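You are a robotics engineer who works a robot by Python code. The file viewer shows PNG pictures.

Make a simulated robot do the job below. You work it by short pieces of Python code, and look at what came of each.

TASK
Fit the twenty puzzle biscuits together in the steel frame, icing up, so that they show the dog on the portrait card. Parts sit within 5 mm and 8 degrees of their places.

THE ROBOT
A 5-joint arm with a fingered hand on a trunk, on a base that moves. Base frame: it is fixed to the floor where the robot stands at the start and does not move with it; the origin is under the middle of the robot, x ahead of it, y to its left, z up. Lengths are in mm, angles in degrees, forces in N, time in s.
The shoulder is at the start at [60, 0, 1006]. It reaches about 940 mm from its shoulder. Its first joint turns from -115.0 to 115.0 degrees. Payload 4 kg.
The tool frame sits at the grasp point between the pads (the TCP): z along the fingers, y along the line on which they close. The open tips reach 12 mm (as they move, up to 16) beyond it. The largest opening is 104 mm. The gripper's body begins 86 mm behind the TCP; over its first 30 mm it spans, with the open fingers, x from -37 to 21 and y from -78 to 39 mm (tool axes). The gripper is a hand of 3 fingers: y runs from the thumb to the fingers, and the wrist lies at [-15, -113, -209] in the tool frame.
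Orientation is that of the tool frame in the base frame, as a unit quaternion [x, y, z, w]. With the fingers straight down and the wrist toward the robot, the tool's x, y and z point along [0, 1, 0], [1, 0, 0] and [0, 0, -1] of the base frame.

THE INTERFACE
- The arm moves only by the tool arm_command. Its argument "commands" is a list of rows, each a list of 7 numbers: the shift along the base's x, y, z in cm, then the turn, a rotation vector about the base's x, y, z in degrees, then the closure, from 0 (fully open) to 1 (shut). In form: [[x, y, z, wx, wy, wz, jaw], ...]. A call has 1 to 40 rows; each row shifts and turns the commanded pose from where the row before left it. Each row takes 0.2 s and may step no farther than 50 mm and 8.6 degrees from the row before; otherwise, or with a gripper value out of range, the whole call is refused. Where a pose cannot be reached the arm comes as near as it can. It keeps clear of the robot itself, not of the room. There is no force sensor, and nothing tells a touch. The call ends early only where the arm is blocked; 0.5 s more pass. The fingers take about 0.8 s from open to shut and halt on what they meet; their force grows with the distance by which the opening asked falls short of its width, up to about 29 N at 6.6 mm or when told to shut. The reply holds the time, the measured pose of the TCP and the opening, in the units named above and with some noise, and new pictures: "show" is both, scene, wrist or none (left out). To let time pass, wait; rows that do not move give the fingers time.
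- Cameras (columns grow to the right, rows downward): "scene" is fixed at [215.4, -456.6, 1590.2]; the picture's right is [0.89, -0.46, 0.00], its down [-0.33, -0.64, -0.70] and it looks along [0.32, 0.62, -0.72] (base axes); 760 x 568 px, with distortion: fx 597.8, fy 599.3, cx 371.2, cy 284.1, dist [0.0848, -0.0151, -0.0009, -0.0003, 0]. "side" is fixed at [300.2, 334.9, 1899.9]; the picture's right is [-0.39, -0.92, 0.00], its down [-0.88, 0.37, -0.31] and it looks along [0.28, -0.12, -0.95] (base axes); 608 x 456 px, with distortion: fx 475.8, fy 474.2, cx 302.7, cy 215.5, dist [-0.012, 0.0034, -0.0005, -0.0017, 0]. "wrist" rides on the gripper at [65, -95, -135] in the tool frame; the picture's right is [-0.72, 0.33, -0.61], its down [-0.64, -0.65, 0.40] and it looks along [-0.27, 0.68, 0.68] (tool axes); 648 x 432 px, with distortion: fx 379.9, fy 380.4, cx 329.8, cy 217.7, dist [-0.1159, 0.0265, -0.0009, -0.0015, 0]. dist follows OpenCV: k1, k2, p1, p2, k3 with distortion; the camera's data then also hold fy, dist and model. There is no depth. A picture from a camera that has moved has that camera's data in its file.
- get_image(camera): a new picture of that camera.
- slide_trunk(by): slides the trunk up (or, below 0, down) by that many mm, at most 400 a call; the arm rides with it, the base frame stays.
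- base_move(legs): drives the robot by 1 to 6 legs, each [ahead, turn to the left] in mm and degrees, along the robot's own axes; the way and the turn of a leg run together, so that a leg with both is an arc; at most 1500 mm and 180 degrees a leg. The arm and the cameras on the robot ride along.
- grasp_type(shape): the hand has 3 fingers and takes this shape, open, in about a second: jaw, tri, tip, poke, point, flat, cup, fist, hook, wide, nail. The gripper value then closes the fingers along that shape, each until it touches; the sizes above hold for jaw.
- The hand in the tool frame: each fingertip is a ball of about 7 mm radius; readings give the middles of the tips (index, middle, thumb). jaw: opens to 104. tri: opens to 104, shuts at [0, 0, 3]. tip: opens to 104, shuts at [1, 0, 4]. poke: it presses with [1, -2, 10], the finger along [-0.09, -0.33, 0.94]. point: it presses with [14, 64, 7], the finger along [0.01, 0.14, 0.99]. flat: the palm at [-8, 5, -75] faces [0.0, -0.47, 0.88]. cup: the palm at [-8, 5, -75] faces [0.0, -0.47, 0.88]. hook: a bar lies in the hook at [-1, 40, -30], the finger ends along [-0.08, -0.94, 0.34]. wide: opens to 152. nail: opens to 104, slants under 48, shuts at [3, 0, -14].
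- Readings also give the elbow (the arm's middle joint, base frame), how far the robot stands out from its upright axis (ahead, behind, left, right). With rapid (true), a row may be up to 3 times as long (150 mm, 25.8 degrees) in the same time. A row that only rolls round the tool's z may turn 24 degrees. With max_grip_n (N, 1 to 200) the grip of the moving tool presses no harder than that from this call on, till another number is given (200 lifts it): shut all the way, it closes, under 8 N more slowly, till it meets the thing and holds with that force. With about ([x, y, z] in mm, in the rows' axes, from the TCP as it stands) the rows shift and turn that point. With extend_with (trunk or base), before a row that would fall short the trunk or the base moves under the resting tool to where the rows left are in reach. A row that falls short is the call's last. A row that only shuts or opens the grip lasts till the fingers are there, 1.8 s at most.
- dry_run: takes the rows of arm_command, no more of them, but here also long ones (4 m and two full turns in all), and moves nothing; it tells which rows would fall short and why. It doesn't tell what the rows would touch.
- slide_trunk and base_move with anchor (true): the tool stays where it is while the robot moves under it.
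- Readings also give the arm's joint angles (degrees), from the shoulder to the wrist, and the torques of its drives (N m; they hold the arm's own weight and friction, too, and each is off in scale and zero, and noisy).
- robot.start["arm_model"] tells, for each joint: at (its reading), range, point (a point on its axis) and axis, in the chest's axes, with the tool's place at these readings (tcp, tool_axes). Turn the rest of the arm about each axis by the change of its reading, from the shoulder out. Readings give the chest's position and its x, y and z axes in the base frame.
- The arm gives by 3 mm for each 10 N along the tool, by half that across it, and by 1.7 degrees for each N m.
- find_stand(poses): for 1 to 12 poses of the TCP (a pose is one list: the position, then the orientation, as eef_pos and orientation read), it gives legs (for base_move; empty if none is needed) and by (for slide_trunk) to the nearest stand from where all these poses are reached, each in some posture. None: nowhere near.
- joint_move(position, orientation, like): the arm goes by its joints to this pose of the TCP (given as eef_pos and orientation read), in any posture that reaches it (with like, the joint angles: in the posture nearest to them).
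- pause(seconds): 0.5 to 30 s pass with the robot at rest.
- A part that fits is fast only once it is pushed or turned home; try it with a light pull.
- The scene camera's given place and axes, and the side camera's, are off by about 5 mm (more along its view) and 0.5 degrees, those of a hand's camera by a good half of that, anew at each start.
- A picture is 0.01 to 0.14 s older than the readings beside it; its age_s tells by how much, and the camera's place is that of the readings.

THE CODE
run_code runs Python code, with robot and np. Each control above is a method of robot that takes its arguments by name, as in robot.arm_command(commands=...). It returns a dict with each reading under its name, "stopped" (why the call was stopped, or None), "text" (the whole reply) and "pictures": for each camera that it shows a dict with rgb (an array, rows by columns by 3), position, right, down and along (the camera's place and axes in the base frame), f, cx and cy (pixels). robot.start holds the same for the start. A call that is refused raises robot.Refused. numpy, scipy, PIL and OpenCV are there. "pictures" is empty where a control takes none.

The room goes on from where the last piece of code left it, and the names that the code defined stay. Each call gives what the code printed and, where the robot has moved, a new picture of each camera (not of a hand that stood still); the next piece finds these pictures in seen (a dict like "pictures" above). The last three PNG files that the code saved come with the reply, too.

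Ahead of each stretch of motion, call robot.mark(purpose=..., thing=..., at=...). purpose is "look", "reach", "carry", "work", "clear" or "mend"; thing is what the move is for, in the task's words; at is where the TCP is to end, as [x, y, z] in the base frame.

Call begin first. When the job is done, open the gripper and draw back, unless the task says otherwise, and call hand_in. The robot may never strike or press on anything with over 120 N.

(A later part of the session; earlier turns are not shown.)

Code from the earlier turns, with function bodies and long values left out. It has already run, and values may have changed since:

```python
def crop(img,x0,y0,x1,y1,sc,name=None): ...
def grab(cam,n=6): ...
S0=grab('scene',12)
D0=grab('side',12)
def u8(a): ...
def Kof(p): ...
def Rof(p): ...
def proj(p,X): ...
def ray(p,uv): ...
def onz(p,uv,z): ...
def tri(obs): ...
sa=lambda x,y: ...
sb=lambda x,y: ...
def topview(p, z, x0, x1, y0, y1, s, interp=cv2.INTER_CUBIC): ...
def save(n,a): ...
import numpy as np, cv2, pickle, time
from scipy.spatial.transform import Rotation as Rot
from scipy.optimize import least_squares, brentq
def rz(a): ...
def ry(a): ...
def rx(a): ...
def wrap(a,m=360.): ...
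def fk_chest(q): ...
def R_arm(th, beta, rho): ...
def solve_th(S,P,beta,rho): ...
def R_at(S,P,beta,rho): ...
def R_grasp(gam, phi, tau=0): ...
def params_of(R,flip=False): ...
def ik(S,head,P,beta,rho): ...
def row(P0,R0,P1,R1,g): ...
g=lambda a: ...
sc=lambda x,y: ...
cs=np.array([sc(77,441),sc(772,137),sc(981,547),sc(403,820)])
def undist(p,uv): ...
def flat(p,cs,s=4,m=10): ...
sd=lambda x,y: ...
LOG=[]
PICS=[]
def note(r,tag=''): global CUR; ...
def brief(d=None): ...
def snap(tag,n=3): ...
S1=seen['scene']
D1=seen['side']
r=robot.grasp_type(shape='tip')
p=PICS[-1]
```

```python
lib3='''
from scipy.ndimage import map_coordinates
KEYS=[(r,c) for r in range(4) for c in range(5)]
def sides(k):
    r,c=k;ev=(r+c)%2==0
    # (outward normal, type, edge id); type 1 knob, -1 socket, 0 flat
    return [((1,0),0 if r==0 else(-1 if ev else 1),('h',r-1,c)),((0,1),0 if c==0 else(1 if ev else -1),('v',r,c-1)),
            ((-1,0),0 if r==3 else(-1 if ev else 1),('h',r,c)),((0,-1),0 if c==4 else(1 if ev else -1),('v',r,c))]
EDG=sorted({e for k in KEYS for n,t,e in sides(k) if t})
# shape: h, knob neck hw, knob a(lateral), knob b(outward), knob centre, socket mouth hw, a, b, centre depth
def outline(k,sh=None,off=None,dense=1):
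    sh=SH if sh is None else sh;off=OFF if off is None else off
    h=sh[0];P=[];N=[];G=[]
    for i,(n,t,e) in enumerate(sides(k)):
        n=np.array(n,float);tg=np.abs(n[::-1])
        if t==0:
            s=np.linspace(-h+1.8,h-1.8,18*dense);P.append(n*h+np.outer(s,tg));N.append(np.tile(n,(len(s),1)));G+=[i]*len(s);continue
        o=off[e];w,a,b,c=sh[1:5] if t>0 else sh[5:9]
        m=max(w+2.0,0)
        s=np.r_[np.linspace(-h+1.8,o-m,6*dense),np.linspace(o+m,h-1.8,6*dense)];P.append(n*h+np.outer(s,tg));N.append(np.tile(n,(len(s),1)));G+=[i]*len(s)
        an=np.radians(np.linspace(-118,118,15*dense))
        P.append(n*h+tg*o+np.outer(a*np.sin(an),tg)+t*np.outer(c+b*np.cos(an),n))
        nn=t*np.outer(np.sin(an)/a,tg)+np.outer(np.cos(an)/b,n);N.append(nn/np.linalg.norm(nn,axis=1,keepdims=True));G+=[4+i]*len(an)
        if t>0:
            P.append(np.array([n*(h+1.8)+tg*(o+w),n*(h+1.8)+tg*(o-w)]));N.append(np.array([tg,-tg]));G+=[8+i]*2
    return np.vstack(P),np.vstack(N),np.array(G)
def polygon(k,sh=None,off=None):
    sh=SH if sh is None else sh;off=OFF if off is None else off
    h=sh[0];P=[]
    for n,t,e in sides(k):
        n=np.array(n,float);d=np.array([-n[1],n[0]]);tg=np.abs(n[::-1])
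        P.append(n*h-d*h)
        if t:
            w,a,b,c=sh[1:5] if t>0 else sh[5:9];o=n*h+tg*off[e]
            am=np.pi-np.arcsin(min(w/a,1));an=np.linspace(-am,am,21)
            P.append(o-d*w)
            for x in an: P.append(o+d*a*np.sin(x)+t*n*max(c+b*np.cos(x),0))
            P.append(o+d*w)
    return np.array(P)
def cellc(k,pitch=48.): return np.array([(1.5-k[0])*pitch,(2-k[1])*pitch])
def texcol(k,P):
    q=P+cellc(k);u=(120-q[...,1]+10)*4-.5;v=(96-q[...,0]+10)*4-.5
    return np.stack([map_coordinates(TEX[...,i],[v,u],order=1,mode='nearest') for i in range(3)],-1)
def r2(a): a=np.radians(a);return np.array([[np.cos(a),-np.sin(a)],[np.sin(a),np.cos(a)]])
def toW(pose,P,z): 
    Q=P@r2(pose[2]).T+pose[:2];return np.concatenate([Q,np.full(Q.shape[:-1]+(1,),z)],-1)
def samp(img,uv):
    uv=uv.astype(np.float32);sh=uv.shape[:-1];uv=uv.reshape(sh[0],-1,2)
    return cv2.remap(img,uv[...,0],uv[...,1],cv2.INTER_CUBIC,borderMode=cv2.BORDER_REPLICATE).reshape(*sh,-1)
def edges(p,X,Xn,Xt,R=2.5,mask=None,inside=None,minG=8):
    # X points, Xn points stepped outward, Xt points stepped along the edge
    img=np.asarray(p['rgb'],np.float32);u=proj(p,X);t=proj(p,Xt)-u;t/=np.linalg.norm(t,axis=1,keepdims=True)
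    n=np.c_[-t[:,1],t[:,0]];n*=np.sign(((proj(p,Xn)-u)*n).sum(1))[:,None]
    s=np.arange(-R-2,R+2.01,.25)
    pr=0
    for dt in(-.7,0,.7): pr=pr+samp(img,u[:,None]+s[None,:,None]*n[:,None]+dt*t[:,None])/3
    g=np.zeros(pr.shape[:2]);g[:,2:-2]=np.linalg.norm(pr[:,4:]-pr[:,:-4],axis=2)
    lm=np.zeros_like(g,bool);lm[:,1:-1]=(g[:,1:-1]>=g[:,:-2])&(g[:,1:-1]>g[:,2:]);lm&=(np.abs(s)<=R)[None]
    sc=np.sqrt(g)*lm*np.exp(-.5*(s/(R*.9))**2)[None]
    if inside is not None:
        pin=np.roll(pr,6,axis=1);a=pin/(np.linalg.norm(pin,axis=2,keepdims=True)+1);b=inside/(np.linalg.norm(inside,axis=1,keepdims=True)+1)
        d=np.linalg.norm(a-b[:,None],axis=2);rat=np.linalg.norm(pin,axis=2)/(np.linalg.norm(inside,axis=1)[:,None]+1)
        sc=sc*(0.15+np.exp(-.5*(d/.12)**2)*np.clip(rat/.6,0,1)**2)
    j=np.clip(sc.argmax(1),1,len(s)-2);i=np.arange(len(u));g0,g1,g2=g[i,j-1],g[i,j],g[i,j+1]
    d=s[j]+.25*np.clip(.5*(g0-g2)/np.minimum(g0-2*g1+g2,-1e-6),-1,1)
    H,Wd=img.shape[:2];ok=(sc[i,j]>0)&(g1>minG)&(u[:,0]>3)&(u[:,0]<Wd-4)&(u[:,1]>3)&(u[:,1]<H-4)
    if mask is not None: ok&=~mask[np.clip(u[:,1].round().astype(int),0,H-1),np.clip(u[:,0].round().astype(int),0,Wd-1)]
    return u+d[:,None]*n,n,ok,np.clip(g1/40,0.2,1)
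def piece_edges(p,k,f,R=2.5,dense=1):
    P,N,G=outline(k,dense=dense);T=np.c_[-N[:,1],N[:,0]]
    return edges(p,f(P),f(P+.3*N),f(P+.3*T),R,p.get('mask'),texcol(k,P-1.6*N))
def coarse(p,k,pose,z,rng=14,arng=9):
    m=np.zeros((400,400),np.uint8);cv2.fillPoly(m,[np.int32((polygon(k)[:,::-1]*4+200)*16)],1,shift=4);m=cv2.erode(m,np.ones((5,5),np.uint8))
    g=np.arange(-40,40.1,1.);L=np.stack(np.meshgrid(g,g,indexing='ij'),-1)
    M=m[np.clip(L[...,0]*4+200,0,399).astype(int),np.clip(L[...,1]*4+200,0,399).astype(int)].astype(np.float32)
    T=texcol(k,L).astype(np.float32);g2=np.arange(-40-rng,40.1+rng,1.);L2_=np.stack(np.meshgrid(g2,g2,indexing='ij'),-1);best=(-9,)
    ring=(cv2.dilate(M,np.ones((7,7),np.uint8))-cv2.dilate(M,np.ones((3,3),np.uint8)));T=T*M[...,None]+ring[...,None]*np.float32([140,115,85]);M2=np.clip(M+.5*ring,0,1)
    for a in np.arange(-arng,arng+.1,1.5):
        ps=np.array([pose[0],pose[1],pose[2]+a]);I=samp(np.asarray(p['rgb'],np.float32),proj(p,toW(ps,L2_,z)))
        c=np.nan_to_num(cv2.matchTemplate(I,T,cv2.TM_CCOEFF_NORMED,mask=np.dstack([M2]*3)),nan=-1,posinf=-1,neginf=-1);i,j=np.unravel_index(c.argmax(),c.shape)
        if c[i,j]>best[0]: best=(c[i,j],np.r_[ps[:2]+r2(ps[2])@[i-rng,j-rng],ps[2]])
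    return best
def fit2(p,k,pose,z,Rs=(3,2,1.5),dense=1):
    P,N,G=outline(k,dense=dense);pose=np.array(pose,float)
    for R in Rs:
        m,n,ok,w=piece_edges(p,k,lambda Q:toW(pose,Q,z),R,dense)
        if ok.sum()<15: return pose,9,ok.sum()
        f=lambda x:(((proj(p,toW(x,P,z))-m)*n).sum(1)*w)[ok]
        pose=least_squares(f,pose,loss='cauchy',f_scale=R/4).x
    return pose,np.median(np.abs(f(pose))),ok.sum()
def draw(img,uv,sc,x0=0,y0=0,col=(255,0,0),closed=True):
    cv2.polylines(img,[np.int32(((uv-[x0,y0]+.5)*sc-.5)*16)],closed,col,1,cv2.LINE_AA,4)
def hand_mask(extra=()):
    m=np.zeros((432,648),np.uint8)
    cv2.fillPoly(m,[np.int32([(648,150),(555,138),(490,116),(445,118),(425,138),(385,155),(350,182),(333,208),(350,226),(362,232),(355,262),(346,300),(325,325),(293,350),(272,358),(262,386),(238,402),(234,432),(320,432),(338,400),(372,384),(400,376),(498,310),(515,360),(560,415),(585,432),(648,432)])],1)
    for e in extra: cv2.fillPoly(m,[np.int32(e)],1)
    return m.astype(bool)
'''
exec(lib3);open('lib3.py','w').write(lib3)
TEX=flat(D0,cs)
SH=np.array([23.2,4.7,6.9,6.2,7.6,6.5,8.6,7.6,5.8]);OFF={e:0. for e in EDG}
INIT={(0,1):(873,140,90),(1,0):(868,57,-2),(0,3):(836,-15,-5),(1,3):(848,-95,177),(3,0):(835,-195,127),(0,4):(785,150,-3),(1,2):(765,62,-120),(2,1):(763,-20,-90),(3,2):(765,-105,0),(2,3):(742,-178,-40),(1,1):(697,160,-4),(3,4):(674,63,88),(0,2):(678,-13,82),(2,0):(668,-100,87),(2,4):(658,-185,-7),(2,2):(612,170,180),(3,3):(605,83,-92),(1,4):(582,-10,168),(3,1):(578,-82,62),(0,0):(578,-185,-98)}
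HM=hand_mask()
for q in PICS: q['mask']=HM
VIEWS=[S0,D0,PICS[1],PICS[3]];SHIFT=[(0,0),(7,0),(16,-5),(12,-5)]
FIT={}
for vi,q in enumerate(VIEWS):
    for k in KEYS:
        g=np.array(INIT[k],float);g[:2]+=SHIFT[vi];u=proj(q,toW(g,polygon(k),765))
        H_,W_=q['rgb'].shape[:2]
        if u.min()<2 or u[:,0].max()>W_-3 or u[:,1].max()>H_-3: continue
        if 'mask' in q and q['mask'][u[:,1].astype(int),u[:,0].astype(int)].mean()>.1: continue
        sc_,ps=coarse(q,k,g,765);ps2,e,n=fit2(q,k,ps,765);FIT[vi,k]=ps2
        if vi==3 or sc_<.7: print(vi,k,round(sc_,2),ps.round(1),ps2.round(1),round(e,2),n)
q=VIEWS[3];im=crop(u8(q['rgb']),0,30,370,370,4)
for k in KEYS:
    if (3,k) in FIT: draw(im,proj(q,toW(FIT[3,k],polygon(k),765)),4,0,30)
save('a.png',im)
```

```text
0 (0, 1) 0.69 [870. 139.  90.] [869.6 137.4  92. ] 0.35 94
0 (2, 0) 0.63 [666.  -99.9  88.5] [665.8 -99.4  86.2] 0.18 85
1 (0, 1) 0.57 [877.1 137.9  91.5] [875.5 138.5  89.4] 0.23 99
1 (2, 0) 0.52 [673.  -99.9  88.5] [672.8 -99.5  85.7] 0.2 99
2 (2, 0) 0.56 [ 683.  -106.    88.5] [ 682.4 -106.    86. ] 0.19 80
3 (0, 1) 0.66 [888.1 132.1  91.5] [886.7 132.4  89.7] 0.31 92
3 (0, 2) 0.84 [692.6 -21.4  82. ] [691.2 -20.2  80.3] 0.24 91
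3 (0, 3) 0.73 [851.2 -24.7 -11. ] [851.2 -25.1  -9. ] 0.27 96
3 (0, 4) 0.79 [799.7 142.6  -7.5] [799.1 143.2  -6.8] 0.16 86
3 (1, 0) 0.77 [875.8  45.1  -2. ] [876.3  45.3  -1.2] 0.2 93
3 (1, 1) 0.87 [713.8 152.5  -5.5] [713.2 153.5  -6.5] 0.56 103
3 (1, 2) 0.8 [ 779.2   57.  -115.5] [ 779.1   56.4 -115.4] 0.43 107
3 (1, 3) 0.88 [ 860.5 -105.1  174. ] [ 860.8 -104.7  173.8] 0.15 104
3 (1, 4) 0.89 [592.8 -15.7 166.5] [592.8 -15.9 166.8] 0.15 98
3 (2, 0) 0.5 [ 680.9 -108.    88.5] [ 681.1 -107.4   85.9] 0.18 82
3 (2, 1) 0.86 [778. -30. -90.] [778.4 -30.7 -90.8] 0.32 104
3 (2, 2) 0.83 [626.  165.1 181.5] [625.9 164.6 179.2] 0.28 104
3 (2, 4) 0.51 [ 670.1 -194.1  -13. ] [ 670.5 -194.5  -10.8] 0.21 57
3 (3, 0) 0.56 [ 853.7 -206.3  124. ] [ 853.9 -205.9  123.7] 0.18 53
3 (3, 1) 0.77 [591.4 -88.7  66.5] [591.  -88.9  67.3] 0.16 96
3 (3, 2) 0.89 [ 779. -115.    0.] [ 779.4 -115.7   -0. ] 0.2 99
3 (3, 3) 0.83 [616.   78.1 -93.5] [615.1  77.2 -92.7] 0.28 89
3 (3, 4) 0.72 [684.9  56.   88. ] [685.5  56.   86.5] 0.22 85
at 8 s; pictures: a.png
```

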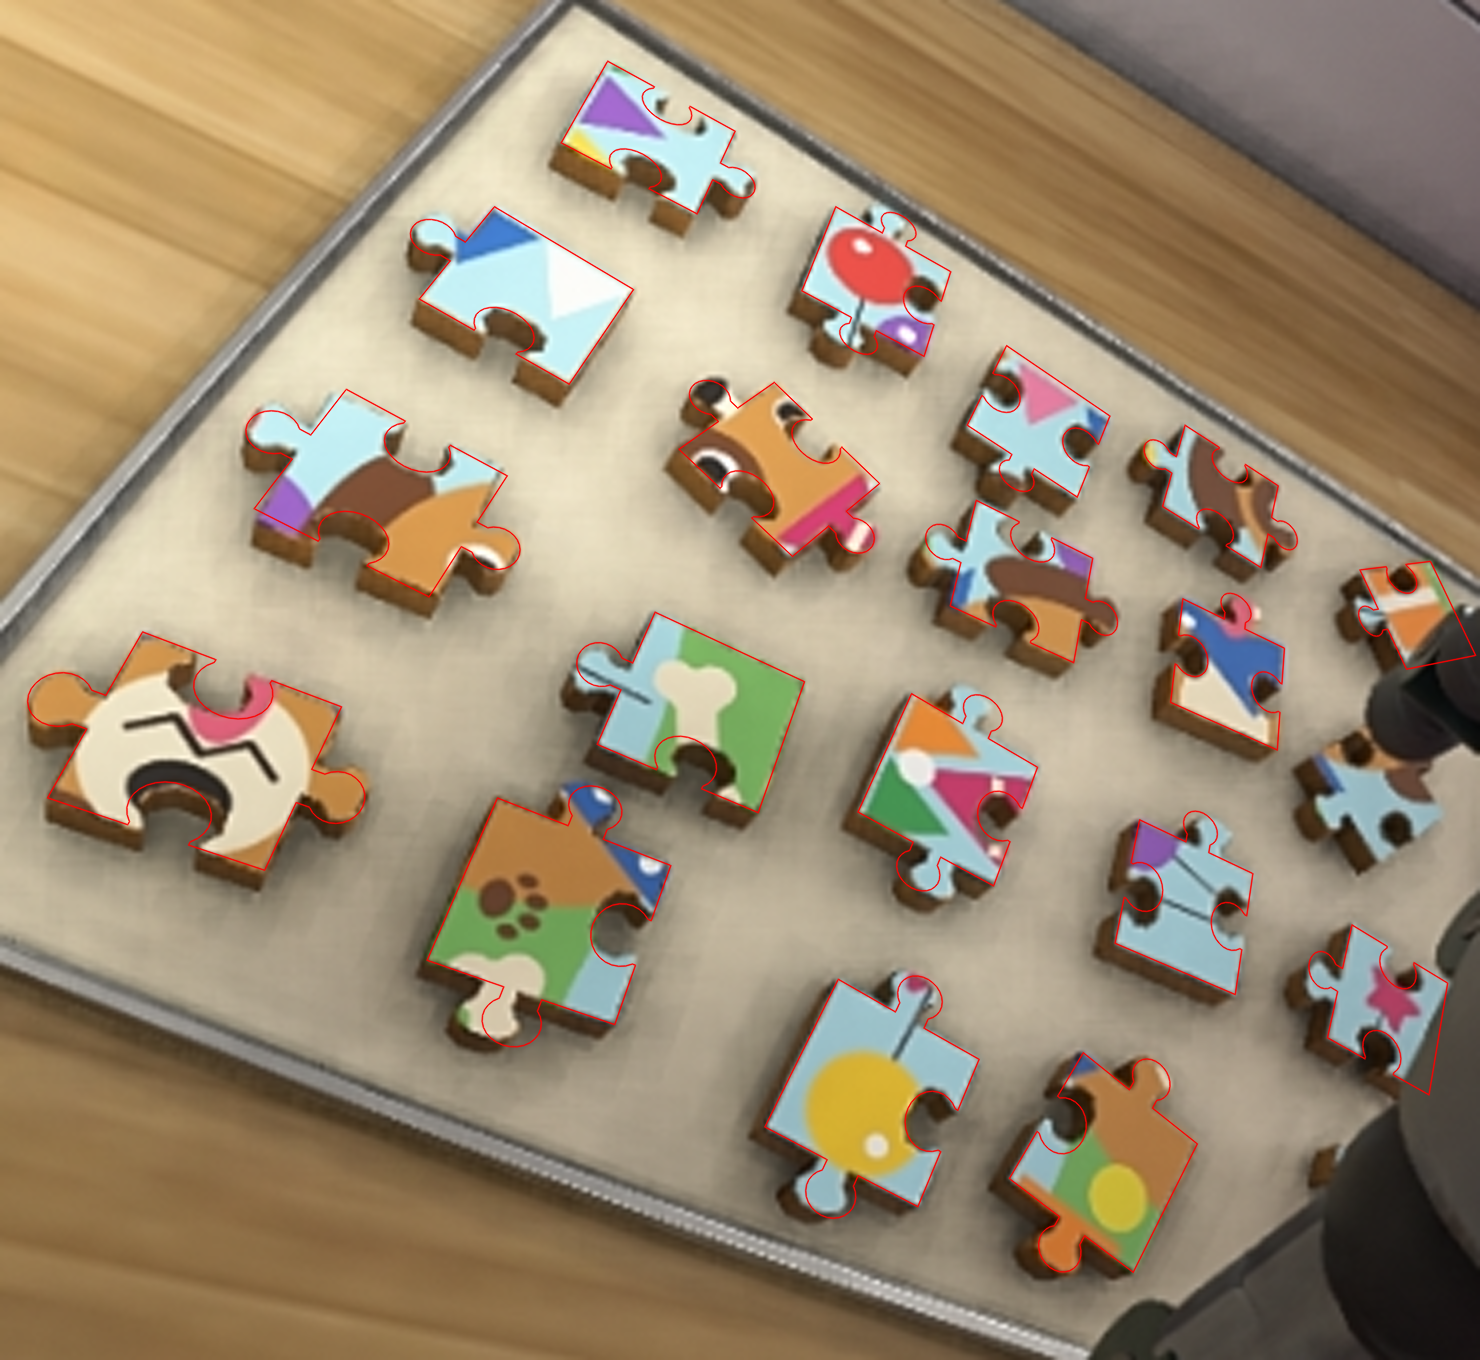

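```python
def edge_score(e,o):
    old=OFF[e];OFF[e]=o;tot=0
    for k in KEYS:
        for i,(n,t,ee) in enumerate(sides(k)):
            if ee!=e or not t: continue
            P,N,G=outline(k);sel=(G==4+i)|(G==8+i);P=P[sel];N=N[sel];T=np.c_[-N[:,1],N[:,0]]
            for vi,q in enumerate(VIEWS):
                if (vi,k) not in FIT: continue
                f=lambda Q:toW(FIT[vi,k],Q,765)
                m,nn,ok,w=edges(q,f(P),f(P+.3*N),f(P+.3*T),1.2,q.get('mask'),texcol(k,P-1.6*N))
                d=((m-proj(q,f(P)))*nn).sum(1);tot+=(ok*w*np.exp(-(d/.6)**2)).sum()*(2 if vi>1 else 1)
    OFF[e]=old;return tot
for it in range(2):
    for e in EDG:
        os_=np.arange(-5,5.1,.5) if it==0 else OFF[e]+np.arange(-1,1.1,.25)
        OFF[e]=float(os_[np.argmax([edge_score(e,o) for o in os_])])
    for (vi,k) in FIT: FIT[vi,k]=fit2(VIEWS[vi],k,FIT[vi,k],765)[0]
print(OFF)
lib4='''
def camcorr(p,d):
    # d: shift (camera axes, mm), turn (camera axes, deg)
    R=Rof(p);R2=Rot.from_rotvec(np.radians(d[3:6])).as_matrix().T@R
    q=dict(p);q['position']=p['position']+R.T@d[:3];q['right'],q['down'],q['along']=R2;return q
def worldcorr(p,d,c=None):
    R=Rof(p);M=Rot.from_rotvec(np.radians(d[3:6])).as_matrix();c=p['position'] if c is None else c
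    q=dict(p);q['position']=c+M@(p['position']-c)+d[:3];q['right'],q['down'],q['along']=R@M.T;return q
'''
exec(lib4);open('lib4.py','w').write(lib4)
POSE={k:np.mean([FIT[vi,k] for vi in (2,3) if (vi,k) in FIT],0) for k in KEYS}
ZT=765.;HE=np.zeros(6);CC=[np.zeros(6) for v in VIEWS]
def cam_of(vi,HE,CC):
    q=VIEWS[vi]
    return camcorr(q,CC[vi]) if vi<2 else worldcorr(camcorr(q,HE),CC[vi])
def ba(first=False,R=1.5,shape=True):
    global POSE,ZT,HE,CC,SH,OFF
    obs=[]
    for (vi,k) in FIT:
        if first: q=VIEWS[vi];f=lambda Q:toW(FIT[vi,k],Q,765)
        else: q=cam_of(vi,HE,CC);f=lambda Q:toW(POSE[k],Q,ZT)
        m,n,ok,w=piece_edges(q,k,f,R);obs.append((vi,k,m[ok],n[ok],ok,w[ok]*(.5 if vi<2 else 1)))
    nv=len(VIEWS)
    def unpack(x):
        return {k:x[3*i:3*i+3] for i,k in enumerate(KEYS)},x[60],x[61:67],[x[67+6*i:73+6*i] for i in range(nv)],x[67+6*nv:76+6*nv],dict(zip(EDG,x[76+6*nv:]))
    x0=np.r_[np.concatenate([POSE[k] for k in KEYS]),ZT,HE,np.concatenate(CC),SH,[OFF[e] for e in EDG]]
    def res(x):
        po,z,he,cc,sh,off=unpack(x);O={k:toW(po[k],outline(k,sh,off)[0],z) for k in KEYS};out=[]
        for vi in range(nv):
            ob=[o for o in obs if o[0]==vi]
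            if not ob: continue
            u=proj(cam_of(vi,he,cc),np.vstack([O[o[1]][o[4]] for o in ob]))
            out.append(((u-np.vstack([o[2] for o in ob]))*np.vstack([o[3] for o in ob])).sum(1)*np.concatenate([o[5] for o in ob]))
        pri=[he/np.r_[2,2,3,.2,.2,.2]]+[cc[i]/(np.r_[4,4,6,.4,.4,.4] if i<2 else np.r_[.7,.7,.7,.05,.05,.05]) for i in range(nv)]
        return np.concatenate(out),np.concatenate(pri)
    x=x0.copy()
    for it in range(6):
        r_,p_=res(x);w=np.ones_like(r_) if(first and it<2) else 1/np.sqrt(1+(r_/.3)**2);w=w/.6
        if it%2==0:
            J=[];
            for i in range(len(x)):
                y=x.copy();y[i]+=1e-3;a,b=res(y);J.append(np.r_[a-r_,b-p_]/1e-3)
            J=np.array(J).T
        ww=np.r_[w,np.ones(len(p_))];A=J*ww[:,None];Hs=A.T@A+1e-4*np.eye(len(x));x=x-np.linalg.solve(Hs,A.T@(np.r_[r_,p_]*ww))
    POSE,ZT,HE,CC,SH,OFF=unpack(x);sd_=np.sqrt(np.diag(np.linalg.inv(Hs)))
    print('med',np.median(np.abs(res(x)[0])),'ZT',ZT,'HE',HE,'sd',sd_[60:67],'SH',SH)
t=time.time();ba(True);ba();ba(R=1.2);print(time.time()-t)
print(np.array(CC));print({k:POSE[k].round(1).tolist() for k in KEYS});print({e:round(OFF[e],1) for e in EDG})
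q=cam_of(3,HE,CC);im=crop(u8(q['rgb']),0,30,370,370,4)
for k in KEYS: draw(im,proj(q,toW(POSE[k],polygon(k),ZT)),4,0,30)
save('a.png',im)
```

```text
{('h', 0, 0): 4.5, ('h', 0, 1): -2.0, ('h', 0, 2): 2.0, ('h', 0, 3): 2.75, ('h', 0, 4): -2.5, ('h', 1, 0): 5.0, ('h', 1, 1): 2.25, ('h', 1, 2): 3.0, ('h', 1, 3): 2.5, ('h', 1, 4): -2.5, ('h', 2, 0): -4.5, ('h', 2, 1): -4.75, ('h', 2, 2): -5.0, ('h', 2, 3): 2.25, ('h', 2, 4): 2.75, ('v', 0, 0): -5.0, ('v', 0, 1): -5.0, ('v', 0, 2): 4.75, ('v', 0, 3): 2.25, ('v', 1, 0): 4.75, ('v', 1, 1): -1.25, ('v', 1, 2): 2.5, ('v', 1, 3): 0.25, ('v', 2, 0): -5.25, ('v', 2, 1): -2.0, ('v', 2, 2): -0.25, ('v', 2, 3): -5.0, ('v', 3, 0): 0.0, ('v', 3, 1): 0.0, ('v', 3, 2): -2.75, ('v', 3, 3): -4.75}
med 0.10376110032604163 ZT 766.9966054775624 HE [-0.387  1.517 -0.694  0.032 -0.145 -0.016] sd [2.96  1.812 1.722 2.38  0.102 0.089 0.105] SH [ 22.965   4.221   6.656   4.392   8.9   -13.991   8.807   6.093   6.95 ]
med 0.1064566065085912 ZT 766.8977808390456 HE [-0.34   1.461 -0.548  0.035 -0.156 -0.013] sd [2.962 1.813 1.724 2.381 0.102 0.089 0.105] SH [ 22.952   4.206   6.808   4.358   8.825 -13.991   8.883   6.222   6.792]
med 0.10300599902777913 ZT 766.829158576722 HE [-0.345  1.468 -0.532  0.027 -0.162 -0.012] sd [2.962 1.813 1.723 2.381 0.102 0.089 0.105] SH [ 22.953   4.216   6.837   4.348   8.829 -13.991   8.878   6.239   6.785]
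13.94341492652893
[[ 3.715 -1.311  2.998 -0.031  0.54  -0.28 ]
 [-1.093 -1.772 -4.943  0.253  0.108  0.129]
 [-0.329  0.142 -0.302  0.001  0.017 -0.012]
 [ 0.16  -0.159  0.223  0.007 -0.014  0.017]]
{(0, 0): [587.0, -189.3, -100.9], (0, 1): [882.4, 133.9, 88.6], (0, 2): [688.7, -18.2, 80.6], (0, 3): [845.9, -22.3, -8.7], (0, 4): [795.5, 144.5, -6.6], (1, 0): [872.2, 47.5, -1.7], (1, 1): [709.2, 154.7, -1.2], (1, 2): [775.0, 58.6, -116.2], (1, 3): [856.6, -101.8, 173.2], (1, 4): [590.6, -14.1, 166.9], (2, 0): [678.4, -104.6, 86.0], (2, 1): [775.1, -28.4, -91.6], (2, 2): [623.1, 165.1, 178.4], (2, 3): [756.9, -183.9, -44.8], (2, 4): [668.0, -191.1, -11.1], (3, 0): [849.6, -202.1, 125.5], (3, 1): [588.8, -86.4, 67.7], (3, 2): [776.1, -112.2, 1.1], (3, 3): [612.7, 78.6, -93.0], (3, 4): [682.7, 57.7, 86.8]}
{('h', 0, 0): np.float64(5.1), ('h', 0, 1): np.float64(-2.5), ('h', 0, 2): np.float64(2.3), ('h', 0, 3): np.float64(2.5), ('h', 0, 4): np.float64(-2.5), ('h', 1, 0): np.float64(5.0), ('h', 1, 1): np.float64(2.3), ('h', 1, 2): np.float64(2.9), ('h', 1, 3): np.float64(2.6), ('h', 1, 4): np.float64(-2.6), ('h', 2, 0): np.float64(-4.8), ('h', 2, 1): np.float64(-5.2), ('h', 2, 2): np.float64(-5.1), ('h', 2, 3): np.float64(2.5), ('h', 2, 4): np.float64(2.5), ('v', 0, 0): np.float64(-5.0), ('v', 0, 1): np.float64(-5.0), ('v', 0, 2): np.float64(5.0), ('v', 0, 3): np.float64(2.7), ('v', 1, 0): np.float64(5.1), ('v', 1, 1): np.float64(-1.9), ('v', 1, 2): np.float64(2.5), ('v', 1, 3): np.float64(0.2), ('v', 2, 0): np.float64(-5.3), ('v', 2, 1): np.float64(-2.3), ('v', 2, 2): np.float64(0.1), ('v', 2, 3): np.float64(-5.1), ('v', 3, 0): np.float64(-0.0), ('v', 3, 1): np.float64(-0.0), ('v', 3, 2): np.float64(-3.0), ('v', 3, 3): np.float64(-5.0)}
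<string>:35: RuntimeWarning: invalid value encountered in arcsin
<string>:92: RuntimeWarning: invalid value encountered in cast
at 8 s; pictures: a.png
```

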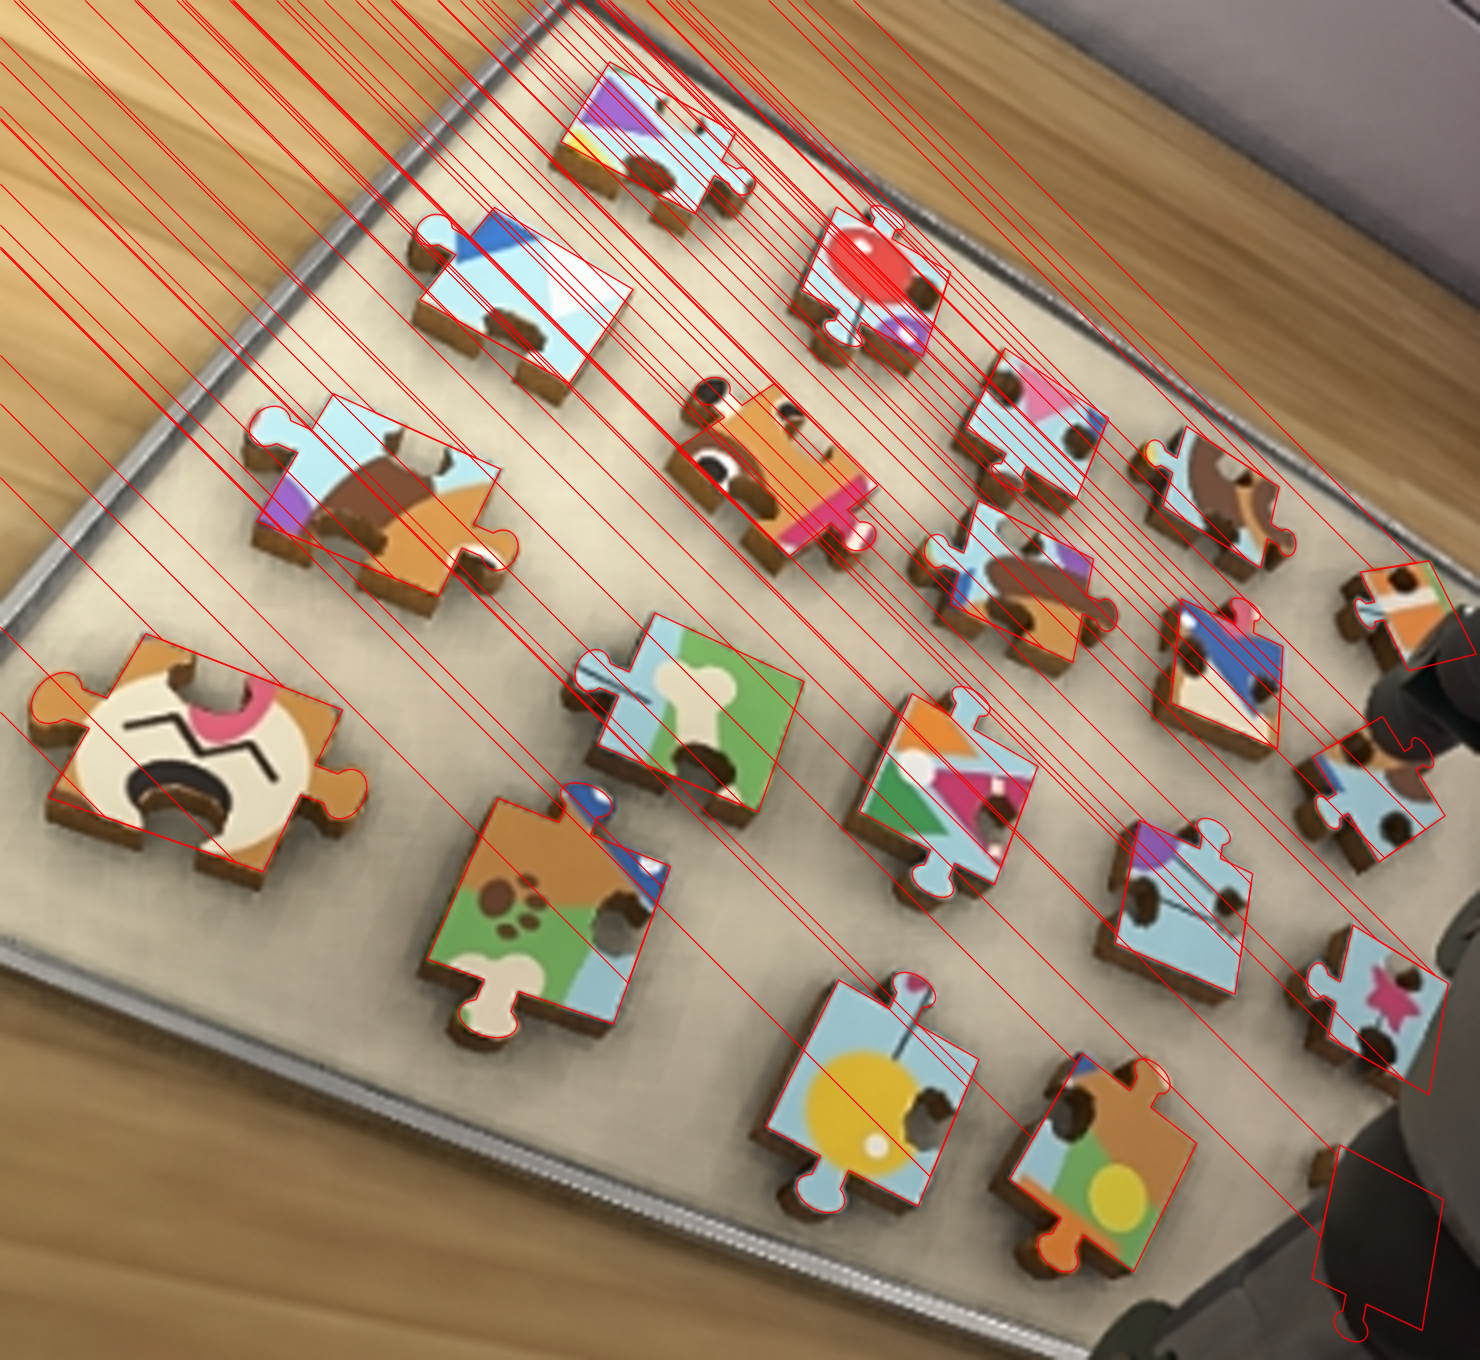

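```python
OFF={e:round(OFF[e]/2.5)*2.5 for e in EDG};SH[5]=6.3
def stack(tt,views=(2,3)):
    L=[]
    a=np.arange(-14,14,1/24.);b=np.arange(18,-4,-1/24.);A,B=np.meshgrid(a,b)
    for vi in views:
        q=cam_of(vi,HE,CC)
        for k in KEYS:
            if (vi,k) not in FIT: continue
            for n,t,e in sides(k):
                if t!=tt: continue
                n=np.array(n,float);tg=np.abs(n[::-1]);P=n*SH[0]+tg*OFF[e]+A[...,None]*tg+tt*B[...,None]*n
                X=toW(POSE[k],P,ZT);u=proj(q,X)
                if np.linalg.norm(X[0,0]-q['position'])>520 or u.min()<0 or HM[u[...,1].astype(int),u[...,0].astype(int)].any(): continue
                I=samp(np.asarray(q['rgb'],np.float32),u);gx=cv2.Sobel(I,-1,1,0);gy=cv2.Sobel(I,-1,0,1);G=np.sqrt((gx**2+gy**2).sum(2));L+= [G,G[:,::-1]]
    print(len(L));G=np.mean(np.sqrt(L),0)**2;im=np.dstack([u8(255*G/G.max())]*3).copy()
    for x in range(-14,15,2): cv2.line(im,((x+14)*24,0),((x+14)*24,999),(255,0,0) if x%10==0 else (0,90,0),1)
    for y in range(-4,19,2): cv2.line(im,(0,(18-y)*24),(999,(18-y)*24),(255,0,0) if y%10==0 else (0,90,0),1)
    return im
save('a.png',np.hstack([stack(1),stack(-1)]))
```

```text
54
56
at 8 s; pictures: a.png
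```

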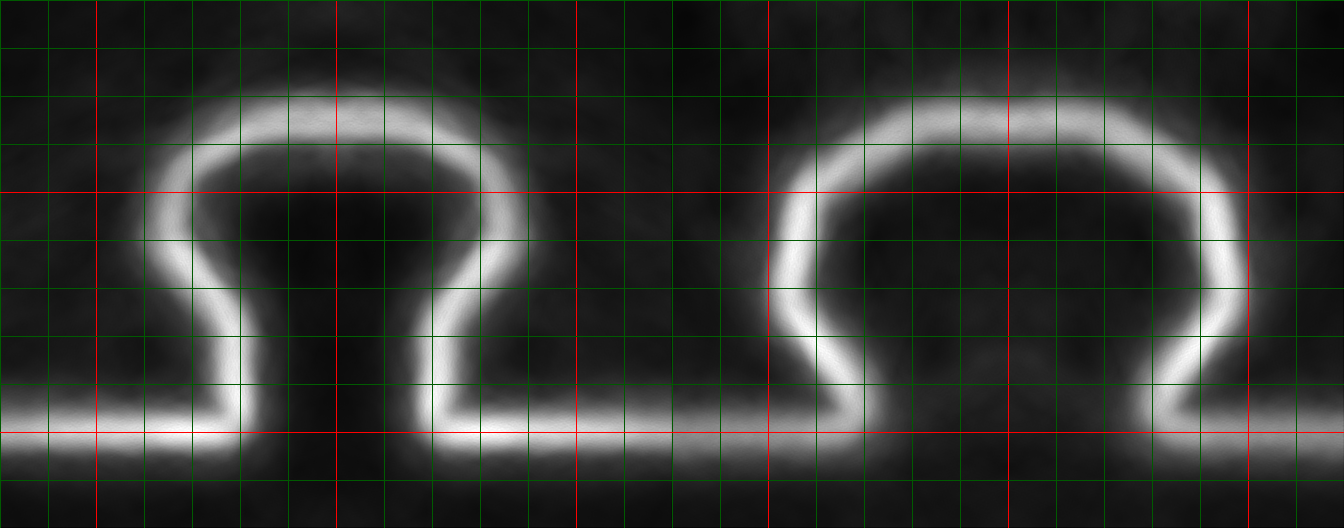

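```python
lib5='''
KN=np.array([(4.1,0),(4.15,4.5),(7.05,8.2),(6.4,10.9),(3.0,13.0),(0,13.0)])
SO=np.array([(6.1,0),(6.15,1.8),(9.15,5.8),(8.4,10.2),(3.8,13.0),(0,13.0)])
HH=23.0
def polygon(k,h=None):
    h=HH if h is None else h;P=[]
    for n,t,e in sides(k):
        n=np.array(n,float);d=np.array([-n[1],n[0]]);tg=np.abs(n[::-1]);P.append(n*h-d*h)
        if t:
            K=(KN if t>0 else SO)[:-1];o=n*h+tg*OFF[e]
            for a,b in list(K*[-1,1])+list(K[::-1]): P.append(o+d*a+t*n*b)
    return np.array(P)
_OC={}
def outline(k,dense=1):
    if (k,dense,HH) in _OC: return _OC[k,dense,HH]
    V=polygon(k);P=[];N=[];G=[]
    for a,b in zip(V,np.roll(V,-1,0)):
        L=np.linalg.norm(b-a);d=(b-a)/L
        if L<2.5: continue
        m=1.5 if L>8 else 1.0;n=max(1,int(round((L-2*m)*dense/2.0)))
        for s in m+(np.arange(n)+.5)/n*(L-2*m): P.append(a+d*s);N.append([d[1],-d[0]]);G.append(L>8)
    _OC[k,dense,HH]=(np.array(P),np.array(N),np.array(G));return _OC[k,dense,HH]
def gn(res,x,iters=6,fs=.3,sig=.6,l2=0):
    x=np.array(x,float)
    for it in range(iters):
        r_,p_=res(x);w=(np.ones_like(r_) if it<l2 else 1/np.sqrt(1+(r_/fs)**2))/sig
        if it%3==0:
            J=[]
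            for i in range(len(x)):
                y=x.copy();y[i]+=1e-3;a,b=res(y);J.append(np.r_[a-r_,b-p_]/1e-3)
            J=np.array(J).T
        ww=np.r_[w,np.ones(len(p_))];A=J*ww[:,None];Hs=A.T@A+1e-4*np.eye(len(x));x=x-np.linalg.solve(Hs,A.T@(np.r_[r_,p_]*ww))
    return x,np.sqrt(np.diag(np.linalg.inv(Hs))),np.median(np.abs(res(x)[0]))
'''
exec(lib5);open('lib5.py','w').write(lib5)
def ba(R=1.5,l2=0):
    global POSE,ZT,HE,CC
    obs=[]
    for (vi,k) in FIT:
        q=cam_of(vi,HE,CC);m,n,ok,w=piece_edges(q,k,lambda Q:toW(POSE[k],Q,ZT),R);obs.append((vi,k,m[ok],n[ok],ok,w[ok]*(.5 if vi<2 else 1)))
    nv=len(VIEWS)
    unpack=lambda x:({k:x[3*i:3*i+3] for i,k in enumerate(KEYS)},x[60],x[61:67],[x[67+6*i:73+6*i] for i in range(nv)])
    def res(x):
        po,z,he,cc=unpack(x);O={k:toW(po[k],outline(k)[0]+x[-1]*outline(k)[1],z) for k in KEYS};out=[]
        for vi in range(nv):
            ob=[o for o in obs if o[0]==vi]
            if not ob: continue
            u=proj(cam_of(vi,he,cc),np.vstack([O[o[1]][o[4]] for o in ob]))
            out.append(((u-np.vstack([o[2] for o in ob]))*np.vstack([o[3] for o in ob])).sum(1)*np.concatenate([o[5] for o in ob]))
        pri=[he/np.r_[2,2,3,.2,.2,.2]]+[cc[i]/(np.r_[4,4,6,.4,.4,.4] if i<2 else np.r_[.7,.7,.7,.05,.05,.05]) for i in range(nv)]
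        return np.concatenate(out),np.concatenate(pri)
    x,sd_,med=gn(res,np.r_[np.concatenate([POSE[k] for k in KEYS]),ZT,HE,np.concatenate(CC),0.],l2=l2)
    POSE,ZT,HE,CC=unpack(x);print('med',med,'ZT',ZT,'HE',HE,'sd',sd_[60:67],'grow',x[-1])
ba(2);ba(1.2)
# thickness from camera-facing bottom edges
def thick(q,ks,z,POS):
    ts=np.arange(6,18,.25);tot=np.zeros(len(ts));img=np.asarray(q['rgb'],np.float32).mean(2)
    for k in ks:
        P,N,G=outline(k);X=toW(POS[k],P,z);Nw=N@r2(POS[k][2]).T;v=q['position'][:2]-X[:,:2];v/=np.linalg.norm(v,axis=1,keepdims=True)
        sel=G&((Nw*v).sum(1)>.7)&(np.abs(P).max(1)<HH+.1)
        if not sel.any(): continue
        for i,t in enumerate(ts):
            tot[i]+=(samp(img,proj(q,X[sel]-[0,0,t+.5])[None])-samp(img,proj(q,X[sel]-[0,0,t-.5])[None])).sum()
    return ts[tot.argmax()]
for vi in range(4): print(vi,thick(cam_of(vi,HE,CC),[k for k in KEYS if (vi,k) in FIT],ZT,POSE))
Sc=cam_of(0,HE,CC);Dc=cam_of(1,HE,CC)
save('a.png',np.hstack([crop(u8(S0['rgb']),275,168,430,285,6),cv2.copyMakeBorder(crop(u8(D0['rgb']),140,195,280,312,6),0,0,0,0,0)]))
```

```text
med 0.10325712894055175 ZT 766.1519358967514 HE [-0.434  1.484 -0.684  0.022 -0.182 -0.012] sd [2.197 1.795 1.723 2.307 0.101 0.088 0.104] grow 0.01631146293404833
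med 0.09940630597696064 ZT 766.0772392410229 HE [-0.413  1.496 -0.622  0.013 -0.185 -0.012] sd [2.196 1.795 1.722 2.306 0.101 0.088 0.104] grow 0.012295392620664961
0 13.0
1 13.0
2 13.5
3 13.25
at 8 s; pictures: a.png
```

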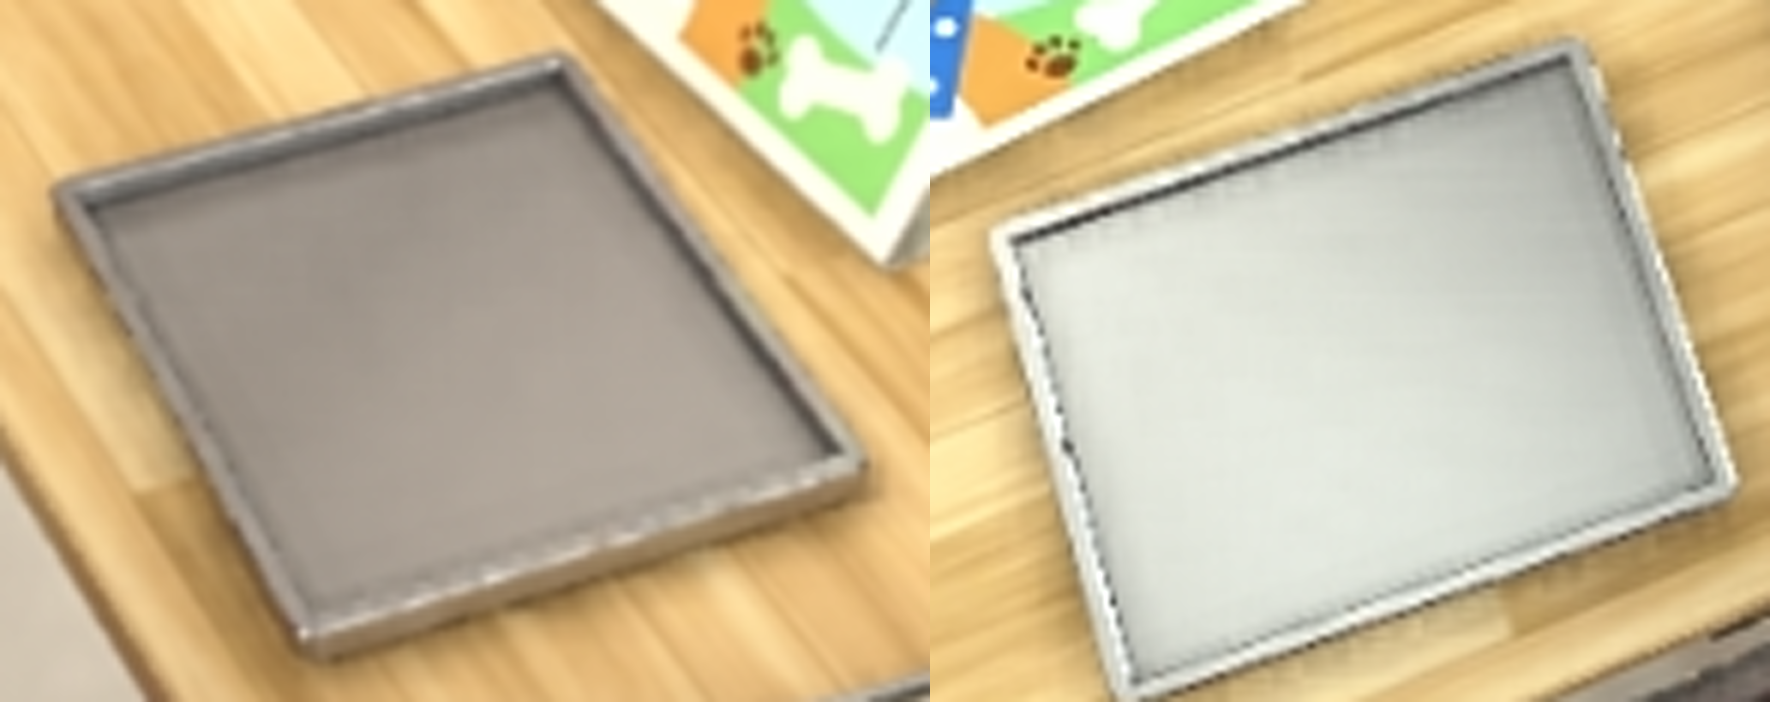

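```python
fa=lambda x,y:np.array([275+(x+.5)/6-.5,168+(y+.5)/6-.5]);fb=lambda x,y:np.array([140+(x-930+.5)/6-.5,195+(y+.5)/6-.5])
FC=np.array([tri([(Sc,fa(*a)),(Dc,fb(*b))])[0] for a,b in [((553,72),(1010,240)),((845,455),(1570,55)),((318,612),(1712,482)),((82,203),(1135,682))]])
print(FC,np.linalg.norm(FC-np.roll(FC,-1,0),axis=1),FC.mean(0))
lib6='''
def headof(d): return np.degrees(np.arctan2(d['chest axes'][0][1],d['chest axes'][0][0]))
ST=globals().get('ST',{})
def sync(ds):
    # after a base move: take the commanded pose and the shoulder from these readings
    ST['head']=np.mean([headof(d) for d in ds]);ST['C']=np.mean([d['chest position'] for d in ds],0);ST['nC']=len(ds)
    ST['P']=np.mean([d['eef_pos'] for d in ds],0);ST['R']=Rot.from_quat([d['orientation'] for d in ds]).mean().as_matrix();ST['nP']=len(ds)
def shoulder(): return ST['C']+rz(ST['head'])@[60,0,0]
def curpar():
    q=CUR['joint angles'];th,b,rho=params_of(ST['R'],q[1]+q[3]+q[5]>180);return th,b,q[6]+wrap(rho-q[6])
def mkrows(wps,step=45.,astep=7.5,ease=True,cut=0.,nmin=1):
    # wps: (P,beta,rho,grip); straight legs, corners rounded by cut; orientation kept in the arm's plane
    S=shoulder();th,b,rho=curpar();Q=np.array([np.r_[ST['P'],b,rho,ST['g']]]+[np.r_[w[0],w[1],w[2],w[3]] for w in wps],float)
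    D=[Q[0][None]]
    for a,c in zip(Q[:-1],Q[1:]):
        n=max(2,int(max(np.linalg.norm(c[:3]-a[:3]),6*np.abs(c[3:5]-a[3:5]).max(),30*abs(c[5]-a[5]))));D.append(a+np.linspace(0,1,n+1)[1:,None]*(c-a))
    D=np.vstack(D)
    if cut>0:
        m=int(min(cut,len(D)/2-1));E=np.vstack([2*D[0]-D[m:0:-1],D,2*D[-1]-D[-2:-m-2:-1]]);kk=np.hanning(2*m+3)[1:-1];kk/=kk.sum();D=np.stack([np.convolve(E[:,i],kk,'valid') for i in range(6)],1)
    Rs=Rot.from_matrix([R_at(S,d[:3],d[3],d[4]) for d in D]);da=np.degrees((Rs[1:]*Rs[:-1].inv()).magnitude())
    c=np.r_[0,np.cumsum(np.maximum(np.maximum(np.linalg.norm(np.diff(D[:,:3],axis=0),axis=1)/step,da/astep),1e-6+np.abs(np.diff(D[:,5]))/.3))]
    n=max(nmin,int(np.ceil(c[-1]+(1.2 if ease and c[-1]>1 else 0))));v=np.ones(n)
    if ease and n>2: v[0]=.5;v[-1]=.3
    u=np.cumsum(v)/v.sum()*c[-1];X=np.stack([np.interp(u,c,D[:,i]) for i in range(6)],1)
    rows=[];P0,R0=ST['P'],ST['R']
    for x in X:
        R1=R_at(S,x[:3],x[3],x[4]);rows.append([float(v) for v in list((x[:3]-P0)/10)+list(np.degrees(Rot.from_matrix(R1@R0.T).as_rotvec()))+[min(1,max(0,x[5]))]]);P0,R0=x[:3],R1
    return rows,P0,R0,X
def run(rows,tag,check=True,**kw):
    if check:
        d=robot.dry_run(commands=rows)
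        if 'row ' in str(d['would fall short']): print('DRY',d['text']);raise RuntimeError('falls short')
    r=robot.arm_command(commands=rows,**kw);note(r,tag)
    for w in rows:
        ST['P']=ST['P']+np.array(w[:3])*10;ST['R']=Rot.from_rotvec(np.radians(w[3:6])).as_matrix()@ST['R']
    ST['g']=rows[-1][6];e=np.array(r['eef_pos'])-ST['P'];ea=np.degrees((Rot.from_quat(r['orientation'])*Rot.from_matrix(ST['R']).inv()).as_rotvec())
    ST['nC']+=1;ST['C'][:2]+=(np.array(r['chest position'])-ST['C'])[:2]/ST['nC'];ST['C'][2]=r['chest position'][2]
    print(f"{tag}: n={len(rows)} t={r['time']} P={r['eef_pos']} err={e.round(1)} {ea.round(2)} gap={r['finger_gap']} tips={r['fingertips'][0]},{r['fingertips'][2]} cz={r['chest position'][2]}")
    CUR['cmdP']=ST['P'].copy();CUR['cmdR']=ST['R'].copy()
    if r.get('stopped'): raise RuntimeError('stopped')
    return r
def go(wps,tag,pre=(),post=(),kw={},**k):
    rows=mkrows(wps,**k)[0];return run(list(pre)+rows+list(post),tag,**kw)
def still(g): return [0,0,0,0,0,0,float(g)]
def gap2c(gap): return 1-gap/104.
def par_for(P,gam,flip=False,tau=0):
    # lean phi so that the pinch line points along gam from the present stand
    S=shoulder()
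    def f(phi):
        th,b,rho=params_of(R_grasp(gam,phi,tau),flip);return wrap(th-solve_th(S,P,b,rho))
    phi=brentq(f,-55,55);th,b,rho=params_of(R_grasp(gam,phi,tau),flip);return phi,th,b,rho
'''
exec(lib6);open('lib6.py','w').write(lib6)
sync(LOG[-2:]);ST['g']=0.
k=(0,4);Pg=toW(POSE[k],np.array([0,-14.5]),ZT+7);phi,th,b,rho=par_for(Pg,POSE[k][2]);print(Pg,phi,th,b,rho)
robot.mark(purpose='reach',thing='puzzle biscuit (top right corner)',at=Pg.tolist())
rows=mkrows([(Pg+[-60,-10,110],b,rho,gap2c(62))])[0]
print(robot.dry_run(commands=rows))
```

```text
[[746.439 551.929 760.167]
 [731.409 307.708 764.343]
 [538.077 320.684 764.001]
 [553.891 562.048 757.201]] [244.719 193.767 241.977 192.837] [642.454 435.592 761.428]
[794.21  130.493 773.077] 2.7042186439217804 -3.096837502330975 37.08300635768761 4.484609953303424
{'stopped': None, 'text': 'every row is in reach\nfingertips at the last pose, as now bent (base frame): [[792.0, 114.0, 880.0], [730.0, 111.0, 928.0], [676.0, 130.0, 881.0]]', 'every row is in reach': '', 'fingertips at the last pose, as now bent (base frame)': [[792.0, 114.0, 880.0], [730.0, 111.0, 928.0], [676.0, 130.0, 881.0]], 'pictures': {}}
at 8 s; pictures: scene, wrist, side
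```

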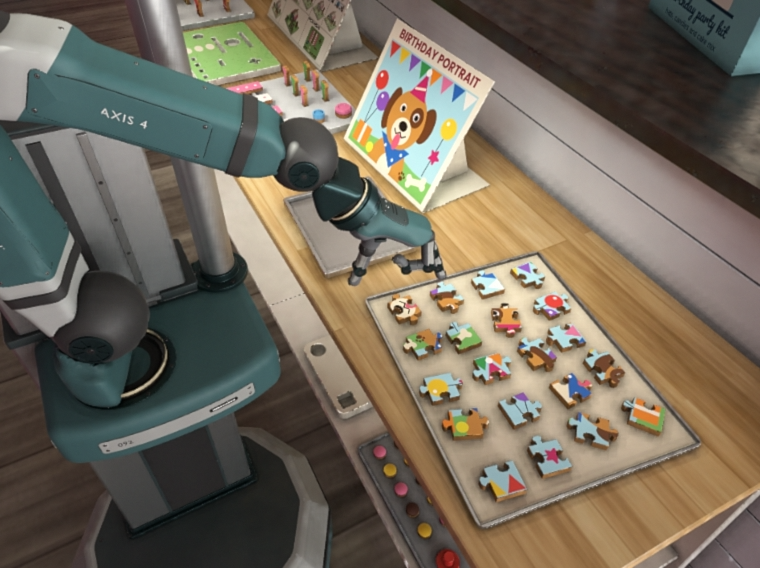

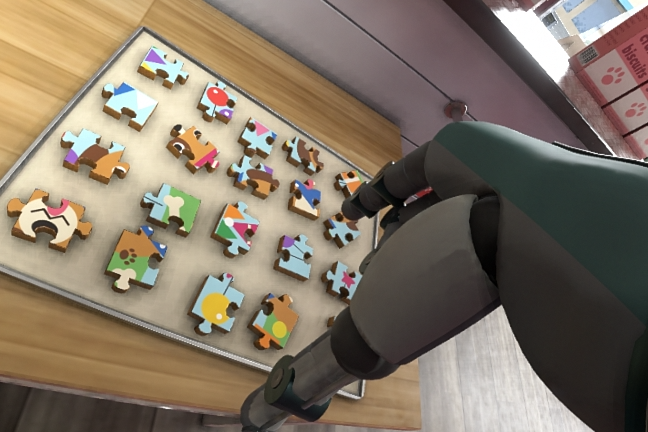

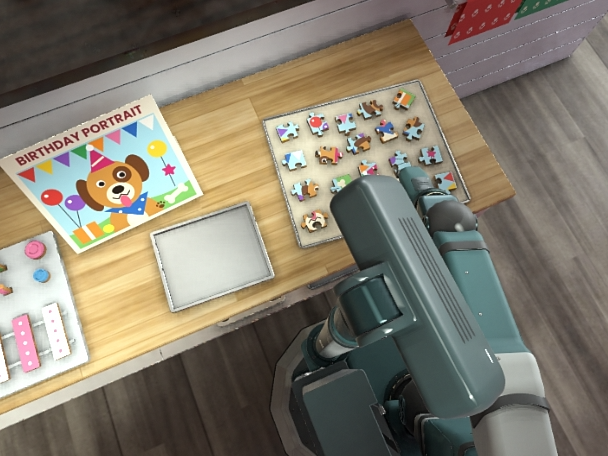

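```python
lib6b='''
def run(rows,tag,check=True,**kw):
    if check:
        d=robot.dry_run(commands=rows)
        if 'would fall short' in d: print('DRY',d['text']);raise RuntimeError('falls short')
    r=robot.arm_command(commands=rows,**kw);note(r,tag)
    for w in rows:
        ST['P']=ST['P']+np.array(w[:3])*10;ST['R']=Rot.from_rotvec(np.radians(w[3:6])).as_matrix()@ST['R']
    ST['g']=rows[-1][6];e=np.array(r['eef_pos'])-ST['P'];ea=np.degrees((Rot.from_quat(r['orientation'])*Rot.from_matrix(ST['R']).inv()).as_rotvec())
    ST['nC']+=1;ST['C'][:2]+=(np.array(r['chest position'])-ST['C'])[:2]/ST['nC'];ST['C'][2]=r['chest position'][2]
    print(f"{tag}: n={len(rows)} t={r['time']} P={r['eef_pos']} err={e.round(1)} {ea.round(2)} gap={r['finger_gap']} tips={r['fingertips'][0]},{r['fingertips'][2]} cz={r['chest position'][2]}")
    CUR['cmdP']=ST['P'].copy();CUR['cmdR']=ST['R'].copy()
    if r.get('stopped'): raise RuntimeError('stopped')
    return r
'''
exec(lib6b);open('lib6.py','a').write(lib6b)
robot.mark(purpose='reach',thing='puzzle biscuit (top right corner)',at=Pg.tolist())
r=go([(Pg+[-60,-10,110],b,rho,gap2c(70))],'b1 way');p1=snap('b1 way')
r=go([(Pg+[-8,0,45],b,rho,gap2c(62)),(Pg+[0,0,25],b,rho,gap2c(62))],'b1 hover',cut=15,step=35);p2=snap('b1 hover')
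print(r['text'])
ims=[]
for q in (p1,p2):
    qq=camcorr(q,HE);im=crop(u8(q['rgb']),0,0,480,432,2)
    for k in KEYS:
        u=proj(qq,toW(POSE[k],polygon(k),ZT))
        if np.abs(u-[320,216]).max()<450: draw(im,u,2)
    ims.append(im)
save('a.png',np.hstack(ims))
```

```text
b1 way: n=8 t=9.9 P=[735.1, 120.8, 883.6] err=[0.9 0.3 0.5] [ 0.05 -0.14  0.11] gap=68.1 tips=[0.5, 39.8, 3.6],[0.3, -40.9, 3.0] cz=1005.6
b1 hover: n=5 t=11.4 P=[795.6, 132.6, 797.9] err=[ 1.4  2.1 -0.2] [ 0.07  0.16 -0.04] gap=63.9 tips=[0.0, 37.8, 4.0],[-0.5, -38.9, 2.4] cz=1005.6
time: 11.4
eef_pos: [795.6, 132.6, 797.9]
orientation: [0.747, 0.664, 0.017, -0.017]
finger_gap: 63.9
shape: tip
fingertips: [[0.0, 37.8, 4.0], [-9.3, -3.8, -47.0], [-0.5, -38.9, 2.4]]
joint angles: [-87.2, 41.8, 0.0, 93.9, 0.0, 7.3, 4.6]
joint torques: [-0.46, -18.62, 0.31, -6.0, 0.12, -0.8, 0.05]
elbow: [405.1, 133.9, 1234.0]
joints allow a turn about the tool's z of: [0.0, 0.0]
trunk travel left (down, up): [-519.0, 471.0]
robot x, y, heading: [153.4, 204.8, -89.9]
stands out: [286.0, 286.0, 700.0, 326.0]
chest position: [153.4, 207.6, 1005.6]
chest axes: [[-0.0041, -1.0, 0.0], [1.0, -0.0041, -0.0004], [0.0004, 0.0, 1.0]]
at 11 s; pictures: scene, wrist, side, a.png
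```

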